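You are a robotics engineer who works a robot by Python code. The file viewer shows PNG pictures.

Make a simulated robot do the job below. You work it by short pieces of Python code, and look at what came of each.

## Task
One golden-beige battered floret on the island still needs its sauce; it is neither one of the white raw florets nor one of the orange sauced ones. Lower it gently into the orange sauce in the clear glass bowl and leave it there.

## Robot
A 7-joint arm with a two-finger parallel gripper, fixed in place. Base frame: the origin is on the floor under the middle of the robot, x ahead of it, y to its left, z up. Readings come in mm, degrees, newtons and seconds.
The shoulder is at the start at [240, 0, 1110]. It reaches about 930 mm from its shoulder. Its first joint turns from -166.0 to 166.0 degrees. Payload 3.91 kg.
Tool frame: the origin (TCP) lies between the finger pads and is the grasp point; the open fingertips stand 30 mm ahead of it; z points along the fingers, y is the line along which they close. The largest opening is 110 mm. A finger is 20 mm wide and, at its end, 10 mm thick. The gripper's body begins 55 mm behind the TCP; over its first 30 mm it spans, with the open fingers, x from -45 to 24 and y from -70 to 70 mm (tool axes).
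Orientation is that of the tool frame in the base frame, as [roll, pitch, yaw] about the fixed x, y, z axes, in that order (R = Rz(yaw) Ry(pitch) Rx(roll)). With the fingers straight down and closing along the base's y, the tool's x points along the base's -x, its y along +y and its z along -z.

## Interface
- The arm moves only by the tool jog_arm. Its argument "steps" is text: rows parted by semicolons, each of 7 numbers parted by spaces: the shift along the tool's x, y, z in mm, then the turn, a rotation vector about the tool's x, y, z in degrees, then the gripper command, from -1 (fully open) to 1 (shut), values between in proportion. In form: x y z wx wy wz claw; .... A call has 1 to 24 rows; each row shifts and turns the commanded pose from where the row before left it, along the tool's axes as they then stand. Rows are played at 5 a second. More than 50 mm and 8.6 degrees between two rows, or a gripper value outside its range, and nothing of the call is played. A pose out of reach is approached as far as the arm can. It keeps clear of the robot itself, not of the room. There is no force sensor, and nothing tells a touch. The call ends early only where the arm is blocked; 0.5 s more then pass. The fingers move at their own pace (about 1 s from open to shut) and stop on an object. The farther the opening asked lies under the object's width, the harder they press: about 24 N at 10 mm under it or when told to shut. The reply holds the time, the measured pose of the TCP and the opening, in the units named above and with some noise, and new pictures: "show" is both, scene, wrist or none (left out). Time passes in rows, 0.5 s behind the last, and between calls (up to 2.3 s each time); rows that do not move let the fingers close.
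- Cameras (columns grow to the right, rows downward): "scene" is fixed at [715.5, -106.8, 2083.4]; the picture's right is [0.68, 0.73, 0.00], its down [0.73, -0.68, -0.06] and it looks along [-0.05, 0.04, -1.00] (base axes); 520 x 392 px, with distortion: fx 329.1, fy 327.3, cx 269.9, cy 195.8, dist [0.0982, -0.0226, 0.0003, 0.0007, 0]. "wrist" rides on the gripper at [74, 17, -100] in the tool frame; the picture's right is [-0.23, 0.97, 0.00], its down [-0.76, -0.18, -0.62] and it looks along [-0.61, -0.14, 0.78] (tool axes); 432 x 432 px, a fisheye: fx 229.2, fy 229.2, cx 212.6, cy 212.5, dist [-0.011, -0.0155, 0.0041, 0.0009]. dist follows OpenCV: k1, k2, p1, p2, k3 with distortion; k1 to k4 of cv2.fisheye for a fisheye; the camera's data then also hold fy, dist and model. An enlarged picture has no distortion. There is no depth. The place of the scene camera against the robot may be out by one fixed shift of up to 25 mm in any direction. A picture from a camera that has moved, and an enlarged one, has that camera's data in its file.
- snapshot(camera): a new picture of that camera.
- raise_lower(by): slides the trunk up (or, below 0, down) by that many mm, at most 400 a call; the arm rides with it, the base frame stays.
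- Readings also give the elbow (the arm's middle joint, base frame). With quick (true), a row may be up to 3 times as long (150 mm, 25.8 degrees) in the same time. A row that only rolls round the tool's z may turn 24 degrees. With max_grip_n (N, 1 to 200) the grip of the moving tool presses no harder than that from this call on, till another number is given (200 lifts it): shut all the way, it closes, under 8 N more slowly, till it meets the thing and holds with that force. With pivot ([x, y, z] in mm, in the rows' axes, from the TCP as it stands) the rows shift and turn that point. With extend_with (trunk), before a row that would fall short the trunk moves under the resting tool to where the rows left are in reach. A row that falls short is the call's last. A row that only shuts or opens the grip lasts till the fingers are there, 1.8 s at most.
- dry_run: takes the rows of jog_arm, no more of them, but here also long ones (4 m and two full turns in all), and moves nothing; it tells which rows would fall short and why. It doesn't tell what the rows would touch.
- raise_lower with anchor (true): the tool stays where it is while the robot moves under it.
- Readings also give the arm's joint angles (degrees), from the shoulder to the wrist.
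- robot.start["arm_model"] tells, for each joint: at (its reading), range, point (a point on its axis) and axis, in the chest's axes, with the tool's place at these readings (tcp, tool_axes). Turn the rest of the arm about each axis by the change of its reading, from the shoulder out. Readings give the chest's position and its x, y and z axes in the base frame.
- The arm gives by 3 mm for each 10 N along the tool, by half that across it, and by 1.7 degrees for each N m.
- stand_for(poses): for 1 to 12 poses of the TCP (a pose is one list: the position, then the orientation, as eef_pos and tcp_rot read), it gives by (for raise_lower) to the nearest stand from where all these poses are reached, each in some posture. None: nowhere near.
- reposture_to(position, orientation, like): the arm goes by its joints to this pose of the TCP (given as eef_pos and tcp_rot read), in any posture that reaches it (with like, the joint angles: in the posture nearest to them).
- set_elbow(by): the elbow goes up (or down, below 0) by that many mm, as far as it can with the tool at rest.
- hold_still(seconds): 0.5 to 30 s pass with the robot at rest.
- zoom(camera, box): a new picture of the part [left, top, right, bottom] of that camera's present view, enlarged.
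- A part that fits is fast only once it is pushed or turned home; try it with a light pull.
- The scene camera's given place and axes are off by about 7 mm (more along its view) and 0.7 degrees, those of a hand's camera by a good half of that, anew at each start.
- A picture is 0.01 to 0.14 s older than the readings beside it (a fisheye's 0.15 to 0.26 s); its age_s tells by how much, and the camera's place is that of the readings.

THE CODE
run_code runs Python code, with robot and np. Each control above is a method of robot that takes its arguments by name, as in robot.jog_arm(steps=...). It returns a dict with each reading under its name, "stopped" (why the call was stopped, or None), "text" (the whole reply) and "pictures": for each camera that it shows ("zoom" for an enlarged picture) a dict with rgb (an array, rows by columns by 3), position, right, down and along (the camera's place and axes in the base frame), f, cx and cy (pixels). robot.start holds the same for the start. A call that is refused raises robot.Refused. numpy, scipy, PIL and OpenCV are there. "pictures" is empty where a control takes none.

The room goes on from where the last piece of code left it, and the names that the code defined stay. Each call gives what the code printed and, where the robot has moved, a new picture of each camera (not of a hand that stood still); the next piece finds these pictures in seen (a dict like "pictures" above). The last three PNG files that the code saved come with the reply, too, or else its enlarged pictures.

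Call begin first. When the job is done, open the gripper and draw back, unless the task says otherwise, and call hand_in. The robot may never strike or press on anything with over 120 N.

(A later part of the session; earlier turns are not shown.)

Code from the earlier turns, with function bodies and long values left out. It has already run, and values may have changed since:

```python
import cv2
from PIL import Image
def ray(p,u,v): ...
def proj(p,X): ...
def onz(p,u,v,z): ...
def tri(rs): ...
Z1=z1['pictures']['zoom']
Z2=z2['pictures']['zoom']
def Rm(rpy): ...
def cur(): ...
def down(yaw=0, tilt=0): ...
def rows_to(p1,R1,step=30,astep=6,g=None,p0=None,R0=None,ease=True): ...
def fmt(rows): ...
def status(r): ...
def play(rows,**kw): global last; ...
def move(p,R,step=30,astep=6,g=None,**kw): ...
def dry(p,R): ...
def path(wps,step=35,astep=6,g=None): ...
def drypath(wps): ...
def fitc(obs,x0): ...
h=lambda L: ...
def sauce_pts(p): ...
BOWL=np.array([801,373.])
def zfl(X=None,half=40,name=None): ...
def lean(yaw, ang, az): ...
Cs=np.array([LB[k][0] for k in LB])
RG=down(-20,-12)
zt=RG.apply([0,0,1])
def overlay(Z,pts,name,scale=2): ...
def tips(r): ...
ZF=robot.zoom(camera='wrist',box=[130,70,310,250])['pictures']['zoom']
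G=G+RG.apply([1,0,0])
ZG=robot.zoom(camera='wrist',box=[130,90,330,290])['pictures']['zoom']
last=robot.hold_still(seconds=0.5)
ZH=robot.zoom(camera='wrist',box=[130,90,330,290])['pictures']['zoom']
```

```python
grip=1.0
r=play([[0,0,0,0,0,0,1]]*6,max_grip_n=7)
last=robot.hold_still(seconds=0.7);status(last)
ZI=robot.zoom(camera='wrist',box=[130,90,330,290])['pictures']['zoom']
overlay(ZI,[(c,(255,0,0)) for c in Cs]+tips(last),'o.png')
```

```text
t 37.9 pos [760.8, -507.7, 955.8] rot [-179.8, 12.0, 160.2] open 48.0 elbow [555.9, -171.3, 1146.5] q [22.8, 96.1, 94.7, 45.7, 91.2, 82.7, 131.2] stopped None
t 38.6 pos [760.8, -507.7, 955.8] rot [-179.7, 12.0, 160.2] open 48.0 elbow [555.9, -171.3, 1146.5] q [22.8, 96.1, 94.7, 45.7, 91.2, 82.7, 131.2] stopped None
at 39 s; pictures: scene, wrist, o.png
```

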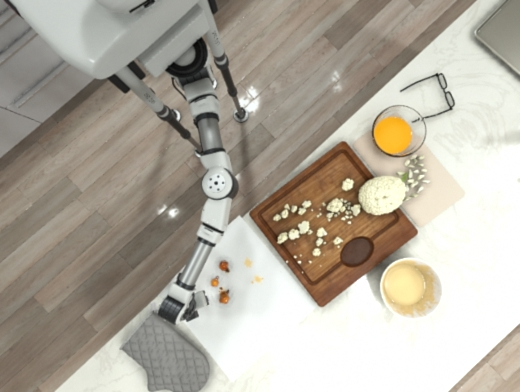

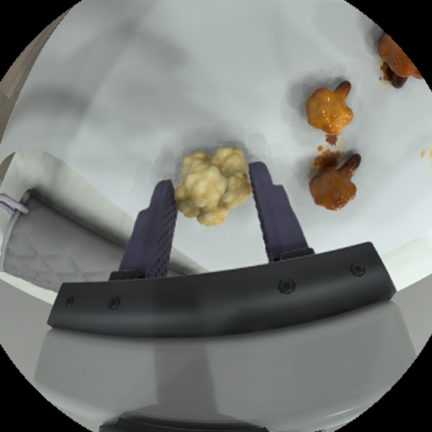

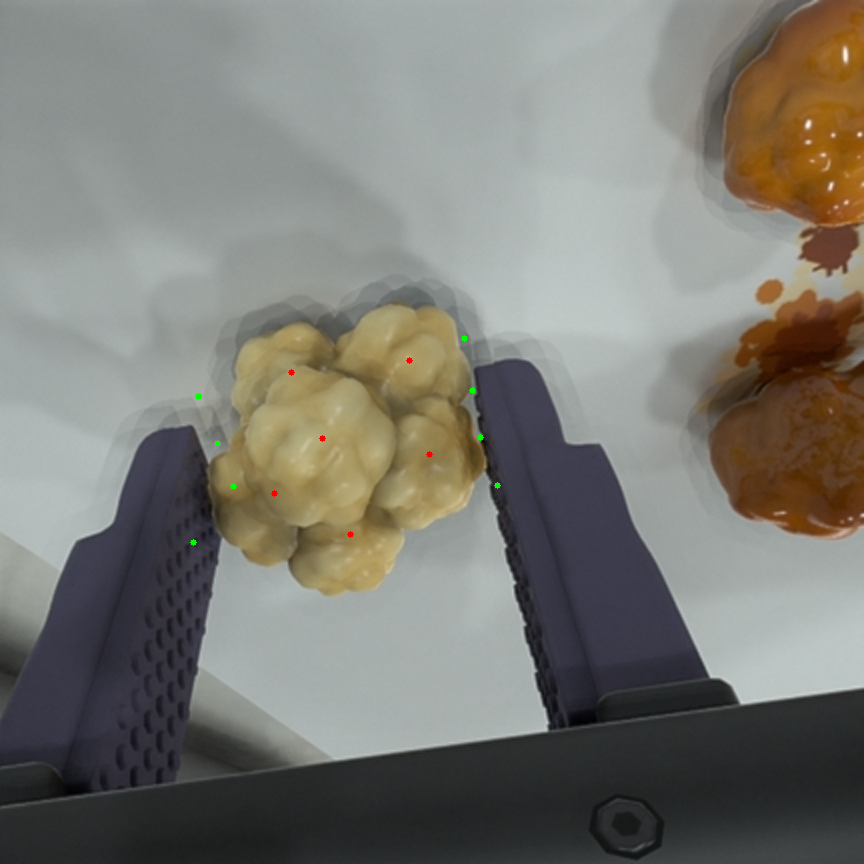

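```python
Pg,Rg=cur()
r=move(Pg+[-3,2,25],RG,step=6)
ZJ=robot.zoom(camera='wrist',box=[130,90,330,290])['pictures']['zoom']
Image.fromarray(np.hstack([ZI['rgb'],ZJ['rgb']])).save('cmp.png')
```

```text
t 40.4 pos [757.8, -505.8, 980.7] rot [179.5, 11.8, 159.9] open 48.0 elbow [554.5, -168.9, 1160.7] q [22.9, 98.1, 94.2, 45.8, 90.4, 85.1, 131.3] stopped None
at 40 s; pictures: scene, wrist, cmp.png
```

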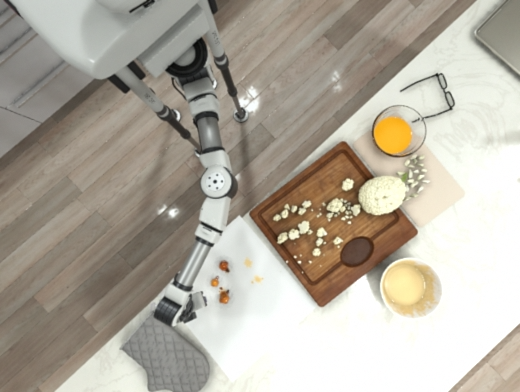

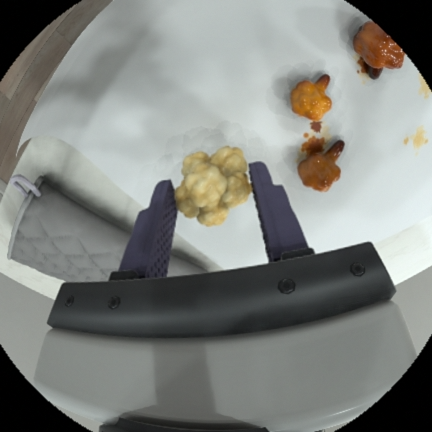

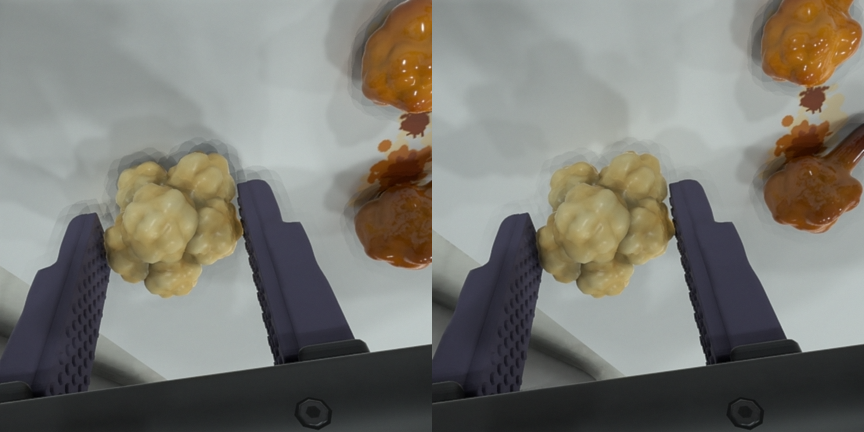

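```python
RB=down(45,-12);zb=RB.apply([0,0,1])
PB=np.r_[BOWL-np.array([np.cos(np.pi/4),np.sin(np.pi/4)])*5,0]
wps=[([745,-490,1050],RG),([735,-400,1100],down(-12,-12)),([750,0,1110],down(15,-12)),([770,280,1110],down(40,-12)),(PB+[0,0,1090],RB)]
drypath(wps+[(PB+[0,0,960],RB)])
r=move(*wps[0],step=15)
r=play(path(wps[1:3],step=25,astep=4),show='wrist')
Image.fromarray(r['pictures']['wrist']['rgb']).save('mid.png')
```

```text
12 every row is in reach
t 42.2 pos [744.8, -490.7, 1048.8] rot [-179.7, 12.1, 160.2] open 48.0 elbow [557.6, -149.7, 1193.7] q [19.1, 103.7, 91.3, 51.9, 87.7, 89.6, 128.9] stopped None
t 47.1 pos [751.0, 1.3, 1110.1] rot [-179.9, 12.1, -165.2] open 48.0 elbow [467.4, 247.7, 1232.8] q [-53.2, 108.7, 75.2, 101.3, 79.6, 95.2, 114.2] stopped None
at 47 s; pictures: scene, wrist, mid.png
```

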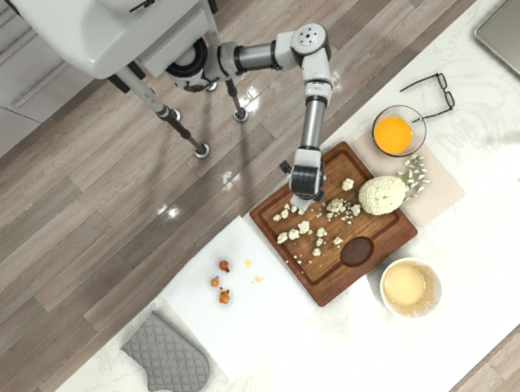

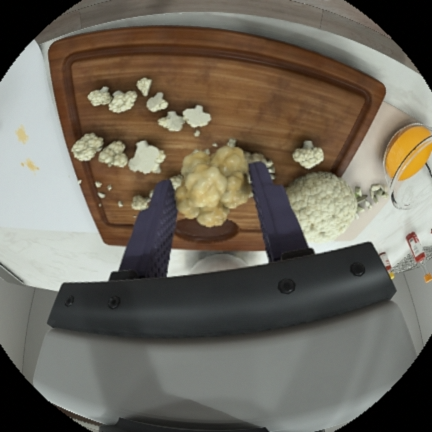

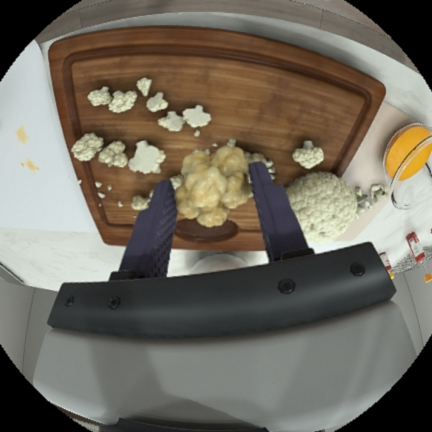

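```python
r=play(path(wps[3:],step=22,astep=4))
r=move(PB+[0,0,1060],RB,step=12)
last=robot.hold_still(seconds=0.5);status(last)
def circ(z,rad,c): return [([BOWL[0]+rad*np.cos(a),BOWL[1]+rad*np.sin(a),z],c) for a in np.linspace(0,2*np.pi,36,endpoint=False)]
W=robot.snapshot(camera='wrist')['pictures']['wrist']
overlay(W,circ(999.8,88.3,(255,0,0))+circ(945.5,64,(0,0,255))+[([*BOWL,945.5],(0,255,0))],'o.png')
```

```text
t 51.0 pos [799.9, 369.0, 1090.2] rot [179.6, 12.1, -135.1] open 48.0 elbow [419.0, 299.8, 1202.3] q [-64.7, 104.5, 83.2, 62.1, 88.9, 94.1, 137.0] stopped None
t 52.3 pos [797.3, 370.0, 1061.0] rot [-179.9, 11.8, -135.0] open 48.0 elbow [414.6, 307.7, 1191.0] q [-65.9, 102.3, 84.0, 64.7, 89.5, 92.1, 135.7] stopped None
t 52.8 pos [797.3, 370.1, 1061.1] rot [-179.9, 11.8, -135.0] open 48.0 elbow [414.6, 307.7, 1191.0] q [-65.9, 102.3, 84.0, 64.7, 89.5, 92.1, 135.7] stopped None
at 53 s; pictures: scene, wrist, o.png
```

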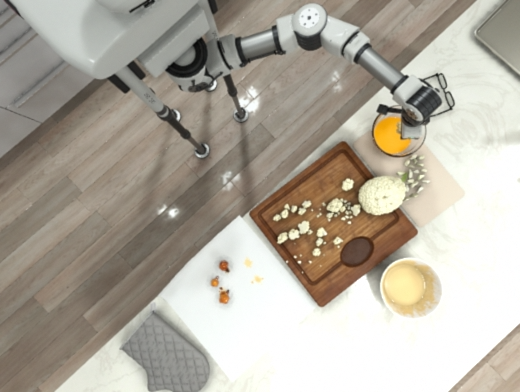

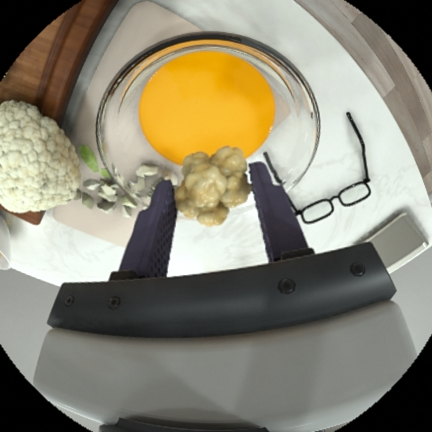

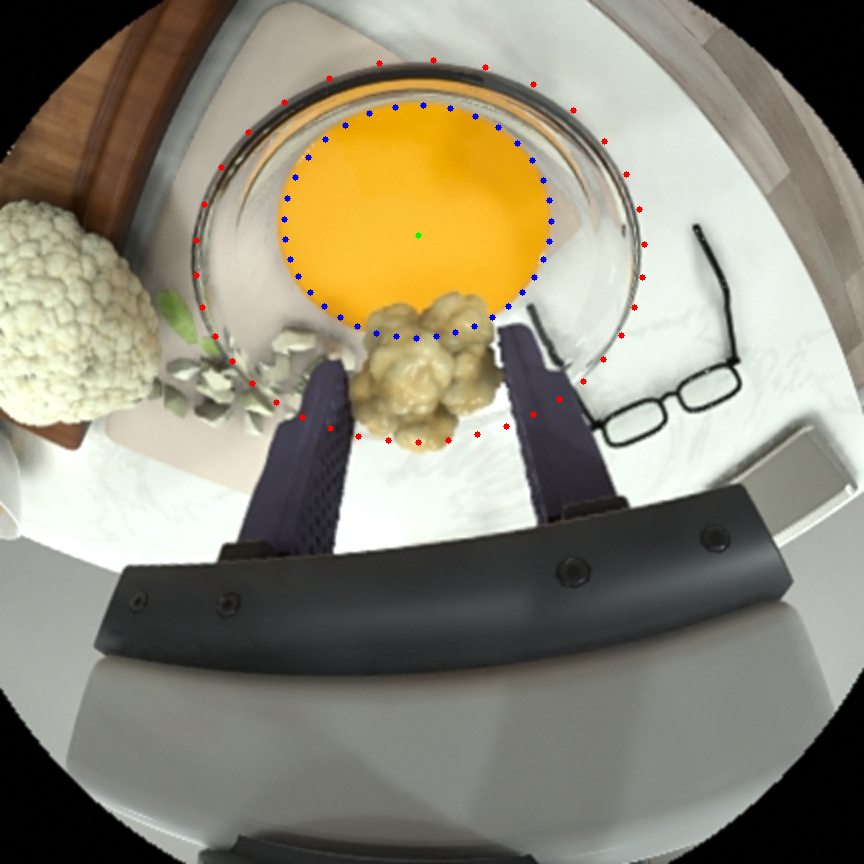

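```python
PB=PB+[1,-1,0]
r=move(PB+[0,0,990],RB,step=10)
last=robot.hold_still(seconds=0.5);status(last)
ZK=robot.zoom(camera='wrist',box=[130,90,330,290])['pictures']['zoom']
ZS=robot.zoom(camera='scene',box=[350,80,450,170])['pictures']['zoom']
```

```text
t 55.0 pos [798.4, 367.9, 990.4] rot [-179.9, 12.2, -135.0] open 48.0 elbow [409.0, 315.3, 1154.4] q [-67.7, 97.2, 87.6, 69.8, 93.0, 86.3, 132.7] stopped None
t 55.5 pos [798.3, 367.9, 990.5] rot [-179.9, 12.3, -134.9] open 48.0 elbow [409.0, 315.3, 1154.4] q [-67.7, 97.2, 87.6, 69.8, 93.0, 86.4, 132.7] stopped None
at 56 s; pictures: scene, wrist, 113_zoom.png, 114_zoom.png
```

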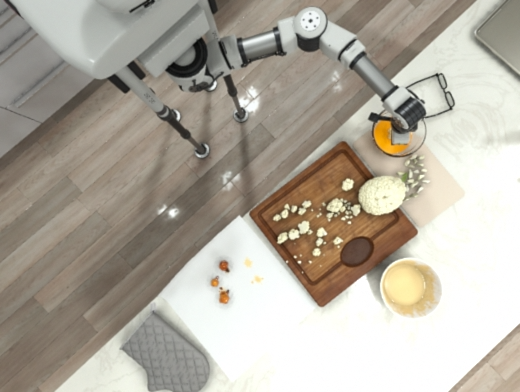

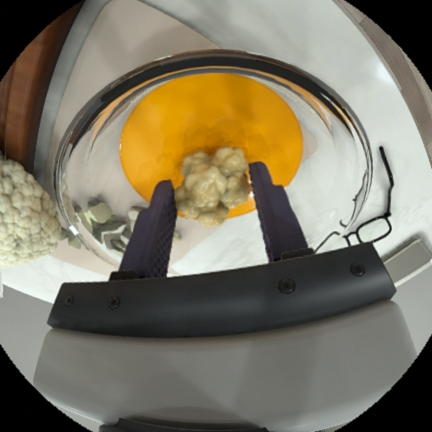

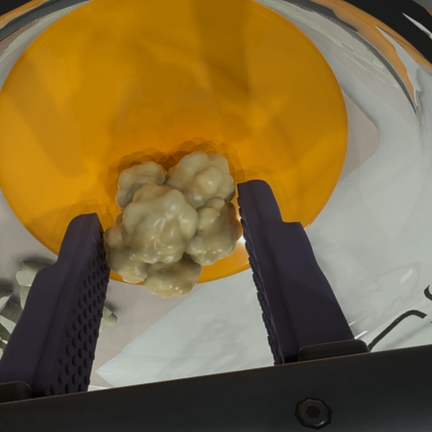

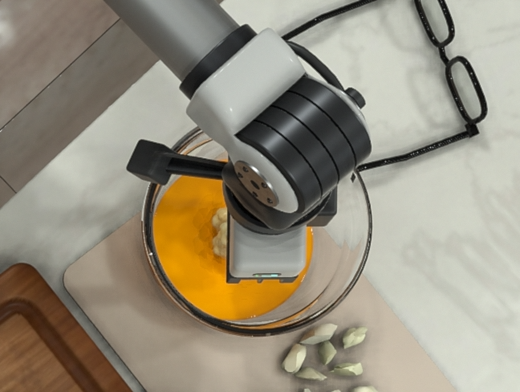

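```python
r=move(PB+[0,0,972],RB,step=3)
last=robot.hold_still(seconds=0.5);status(last)
ZL=robot.zoom(camera='wrist',box=[130,90,330,290])['pictures']['zoom']
Image.fromarray(np.hstack([ZK['rgb'],ZL['rgb']])).save('cmp.png')
```

```text
t 57.6 pos [797.5, 366.8, 972.4] rot [-179.9, 11.7, -134.9] open 48.0 elbow [409.4, 316.1, 1147.7] q [-67.8, 95.9, 88.5, 70.0, 93.5, 85.4, 132.6] stopped None
t 58.1 pos [797.5, 366.8, 972.4] rot [-179.9, 11.7, -134.9] open 48.0 elbow [409.4, 316.1, 1147.7] q [-67.8, 95.9, 88.5, 70.0, 93.5, 85.4, 132.6] stopped None
at 58 s; pictures: scene, wrist, cmp.png
```

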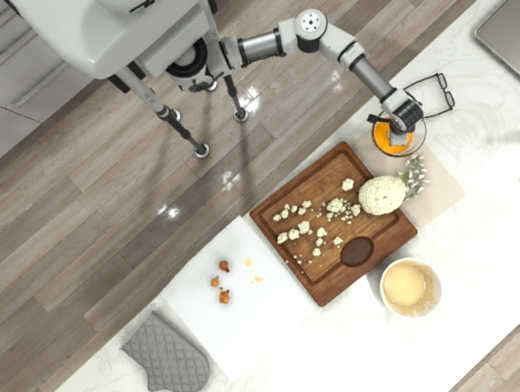

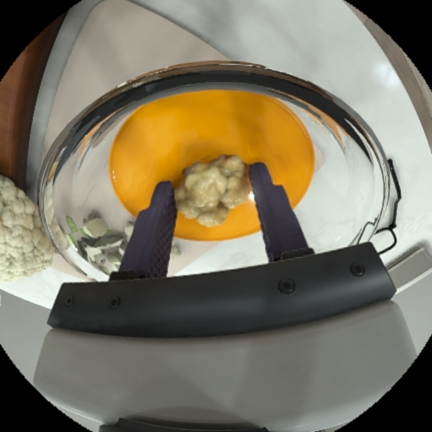

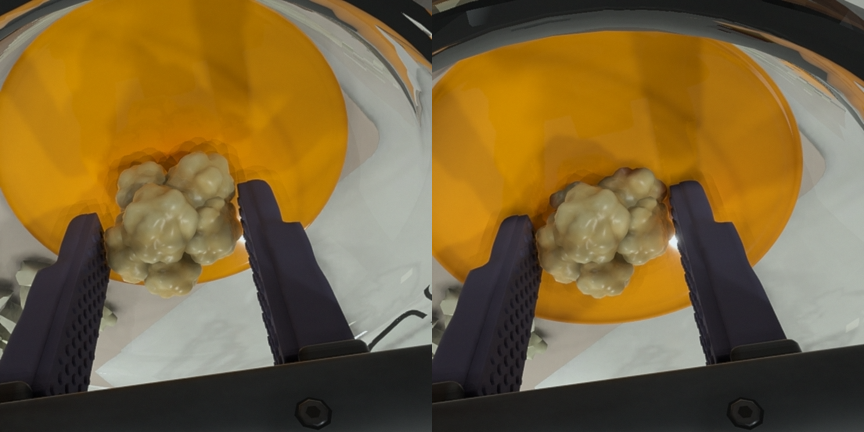

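```python
def shift(A,B):
    a=cv2.cvtColor(A['rgb'].astype(np.uint8),cv2.COLOR_RGB2GRAY);b=cv2.cvtColor(B['rgb'].astype(np.uint8),cv2.COLOR_RGB2GRAY)
    t=a[215:298,125:205];s=b[200:313,110:220]
    m=cv2.matchTemplate(s,t,cv2.TM_CCOEFF_NORMED);_,mx,_,l=cv2.minMaxLoc(m);return l[0]-15,l[1]-15,round(mx,2)
ims=[]
for k in range(3):
    dz=-2.5
    d=RB.inv().apply([0,0,dz/2])
    r=play([list(d)+[0,0,0,1]]*2)
    Z=robot.zoom(camera='wrist',box=[130,90,330,290])['pictures']['zoom'];ims.append(Z['rgb'])
    s=shift(ZL,Z);print(s)
    if abs(s[0])>1 or abs(s[1])>1: break
Image.fromarray(np.hstack(ims)).save('cmp.png')
```

```text
t 58.7 pos [798.0, 367.9, 969.8] rot [-179.9, 11.7, -134.9] open 48.0 elbow [408.5, 319.5, 1150.7] q [-67.9, 95.7, 88.6, 70.1, 93.6, 85.2, 132.5] stopped None
(0, 0, 1.0)
t 59.2 pos [797.9, 367.9, 968.6] rot [-179.9, 11.7, -134.9] open 48.0 elbow [408.9, 316.4, 1147.6] q [-67.9, 95.6, 88.7, 70.1, 93.7, 85.1, 132.5] stopped None
(0, 1, 0.99)
t 59.9 pos [798.1, 368.0, 964.9] rot [-179.9, 11.7, -134.9] open 48.0 elbow [405.9, 319.7, 1144.8] q [-67.8, 95.3, 88.9, 70.1, 93.9, 84.8, 132.4] stopped None
(0, 0, 0.98)
at 60 s; pictures: scene, wrist, cmp.png
```

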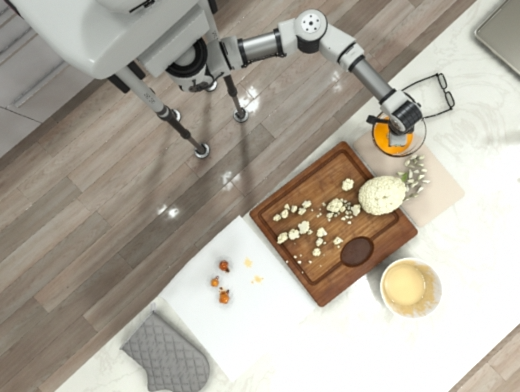

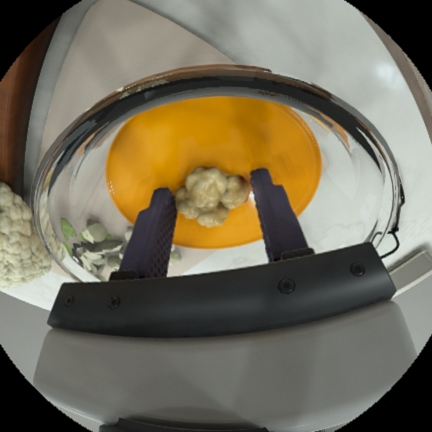

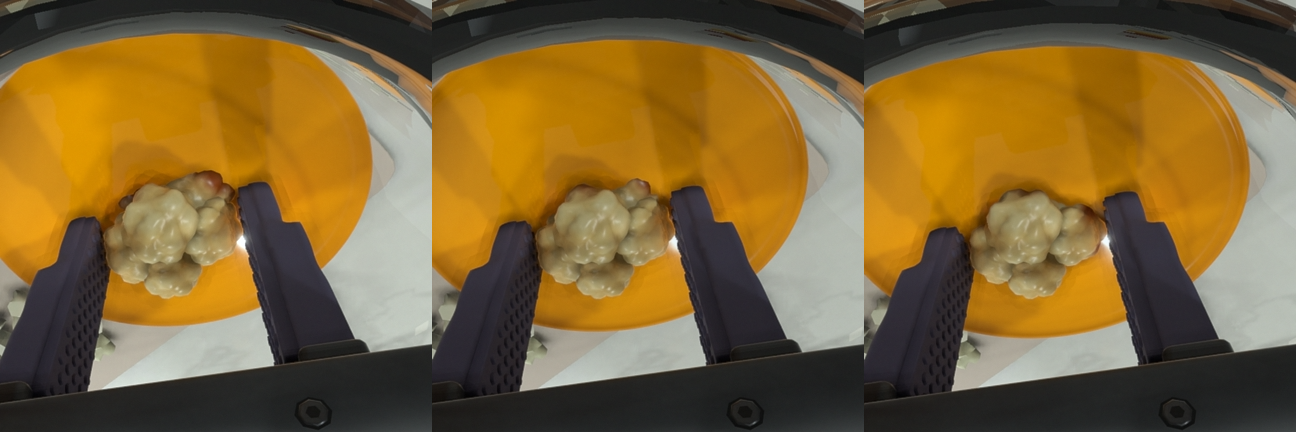

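```python
d=RB.inv().apply([0,0,-1.0])
r=play([list(d)+[0,0,0,1]]*2)
ZM=robot.zoom(camera='wrist',box=[130,90,330,290])['pictures']['zoom'];print(shift(ZL,ZM))
gs=[1-2*o/110 for o in (44,48,52,56,60,64,68,68)]
grip=gs[-1]
r=play([[0,0,0,0,0,0,g] for g in gs])
last=robot.hold_still(seconds=1.5);status(last)
ZN=robot.zoom(camera='wrist',box=[130,90,330,290])['pictures']['zoom'];print(shift(ZL,ZN))
Image.fromarray(np.hstack([ZM['rgb'],ZN['rgb']])).save('cmp.png')
```

```text
t 60.6 pos [799.3, 367.8, 964.4] rot [-179.9, 11.8, -135.0] open 48.0 elbow [408.3, 316.2, 1144.4] q [-67.7, 95.2, 89.0, 70.0, 94.0, 84.7, 132.5] stopped None
(0, 0, 0.98)
t 62.5 pos [798.3, 368.0, 963.0] rot [-179.8, 11.9, -135.0] open 67.7 elbow [407.3, 316.9, 1144.6] q [-67.9, 95.1, 89.1, 70.2, 94.1, 84.4, 132.3] stopped None
t 64.0 pos [798.3, 368.1, 963.0] rot [-179.8, 11.9, -135.0] open 67.7 elbow [407.3, 316.9, 1144.6] q [-67.9, 95.1, 89.1, 70.2, 94.1, 84.4, 132.3] stopped None
(15, -15, 0.09)
at 64 s; pictures: scene, wrist, cmp.png
```

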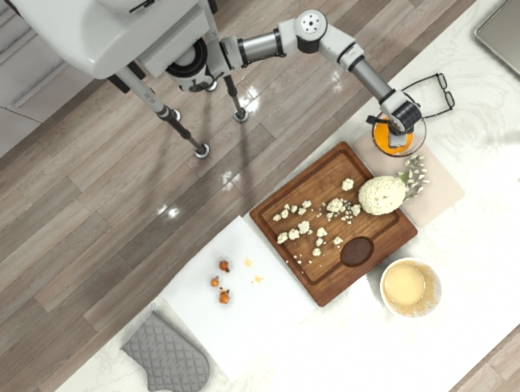

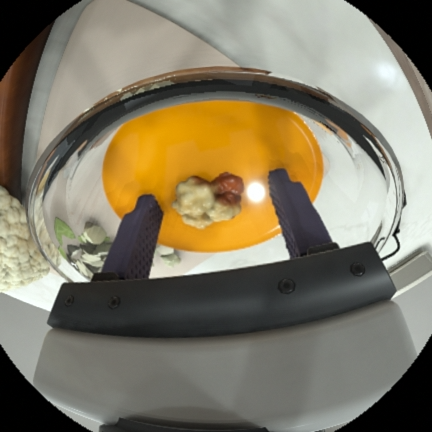

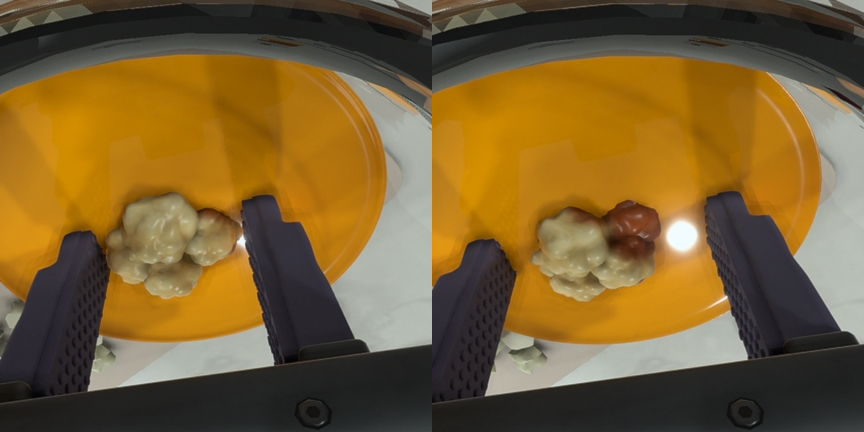

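```python
r=move(PB+[0,0,1005],RB,step=5)
last=robot.hold_still(seconds=4)
r=move(PB+[0,0,1080],RB,step=12)
last=robot.hold_still(seconds=2);status(last)
ZO=robot.zoom(camera='wrist',box=[110,20,330,240])['pictures']['zoom']
```

```text
t 66.4 pos [797.1, 368.9, 1004.1] rot [-179.8, 11.9, -135.0] open 67.7 elbow [408.7, 313.8, 1162.3] q [-67.4, 98.3, 87.1, 68.6, 91.8, 87.4, 133.6] stopped None
t 72.5 pos [800.3, 365.2, 1079.2] rot [179.7, 11.9, -135.1] open 67.7 elbow [421.0, 301.4, 1201.9] q [-64.9, 104.2, 84.2, 63.2, 88.4, 93.1, 136.2] stopped None
t 74.5 pos [800.1, 365.4, 1078.7] rot [179.7, 11.9, -135.1] open 67.7 elbow [419.4, 296.1, 1199.8] q [-64.9, 104.1, 84.2, 63.2, 88.4, 93.1, 136.2] stopped None
at 75 s; pictures: scene, wrist, 137_zoom.png
```

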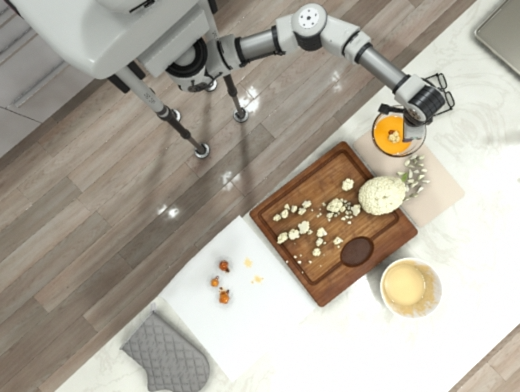

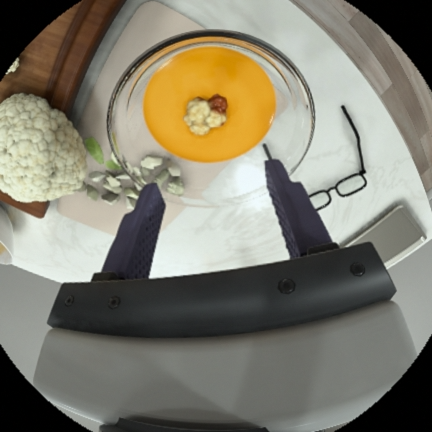

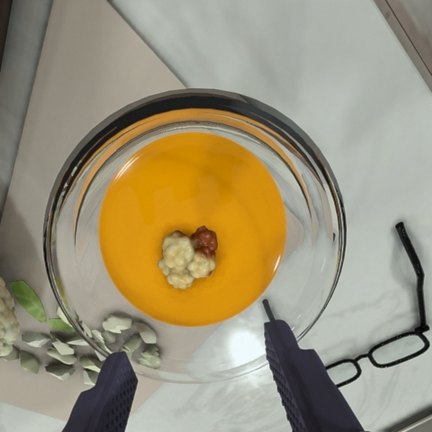

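```python
grip=-1.0
wps=[([770,335,1150],RB),([640,210,1190],down(35,-8))]
drypath(wps)
r=play(path(wps,step=25),max_grip_n=200)
last=robot.hold_still(seconds=2);status(last)
a=robot.zoom(camera='scene',box=[355,85,455,175])['pictures']['zoom']
b=robot.zoom(camera='scene',box=[170,240,270,330])['pictures']['zoom']
Image.fromarray(np.vstack([np.hstack([Z2['rgb'],a['rgb']]),np.hstack([Z1['rgb'],b['rgb']])])).save('final.png')
```

```text
3 every row is in reach
t 77.3 pos [638.4, 212.0, 1193.0] rot [-179.9, 8.4, -145.0] open 110.2 elbow [304.8, 320.5, 1259.0] q [-84.2, 111.8, 63.1, 101.7, 69.2, 105.5, 119.5] stopped None
t 79.3 pos [638.9, 212.4, 1192.8] rot [-179.8, 8.1, -145.0] open 110.2 elbow [304.6, 322.9, 1259.1] q [-84.1, 111.8, 63.2, 101.5, 69.1, 105.6, 119.6] stopped None
at 79 s; pictures: scene, wrist, final.png
```

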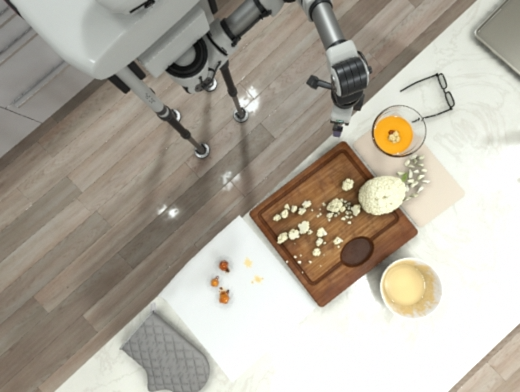

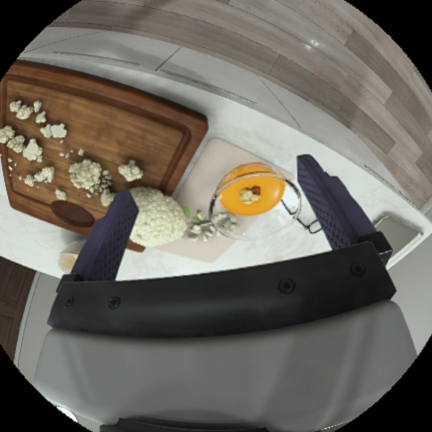

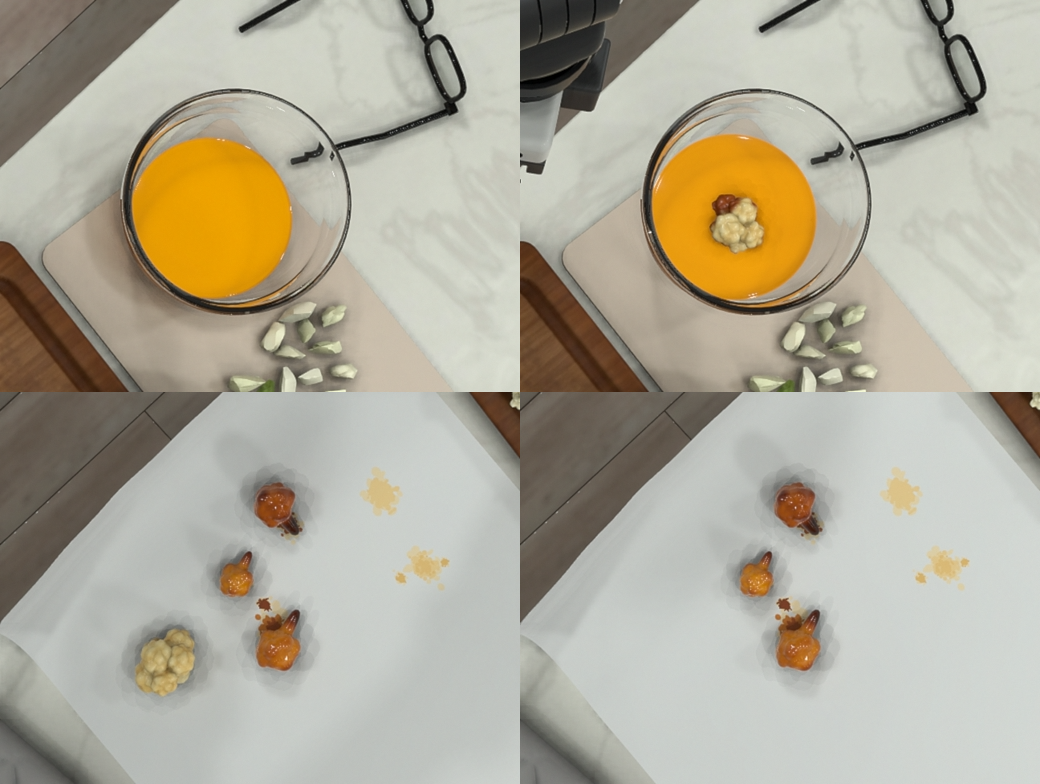

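Request:
hand_in()

```text
Handed in.
```

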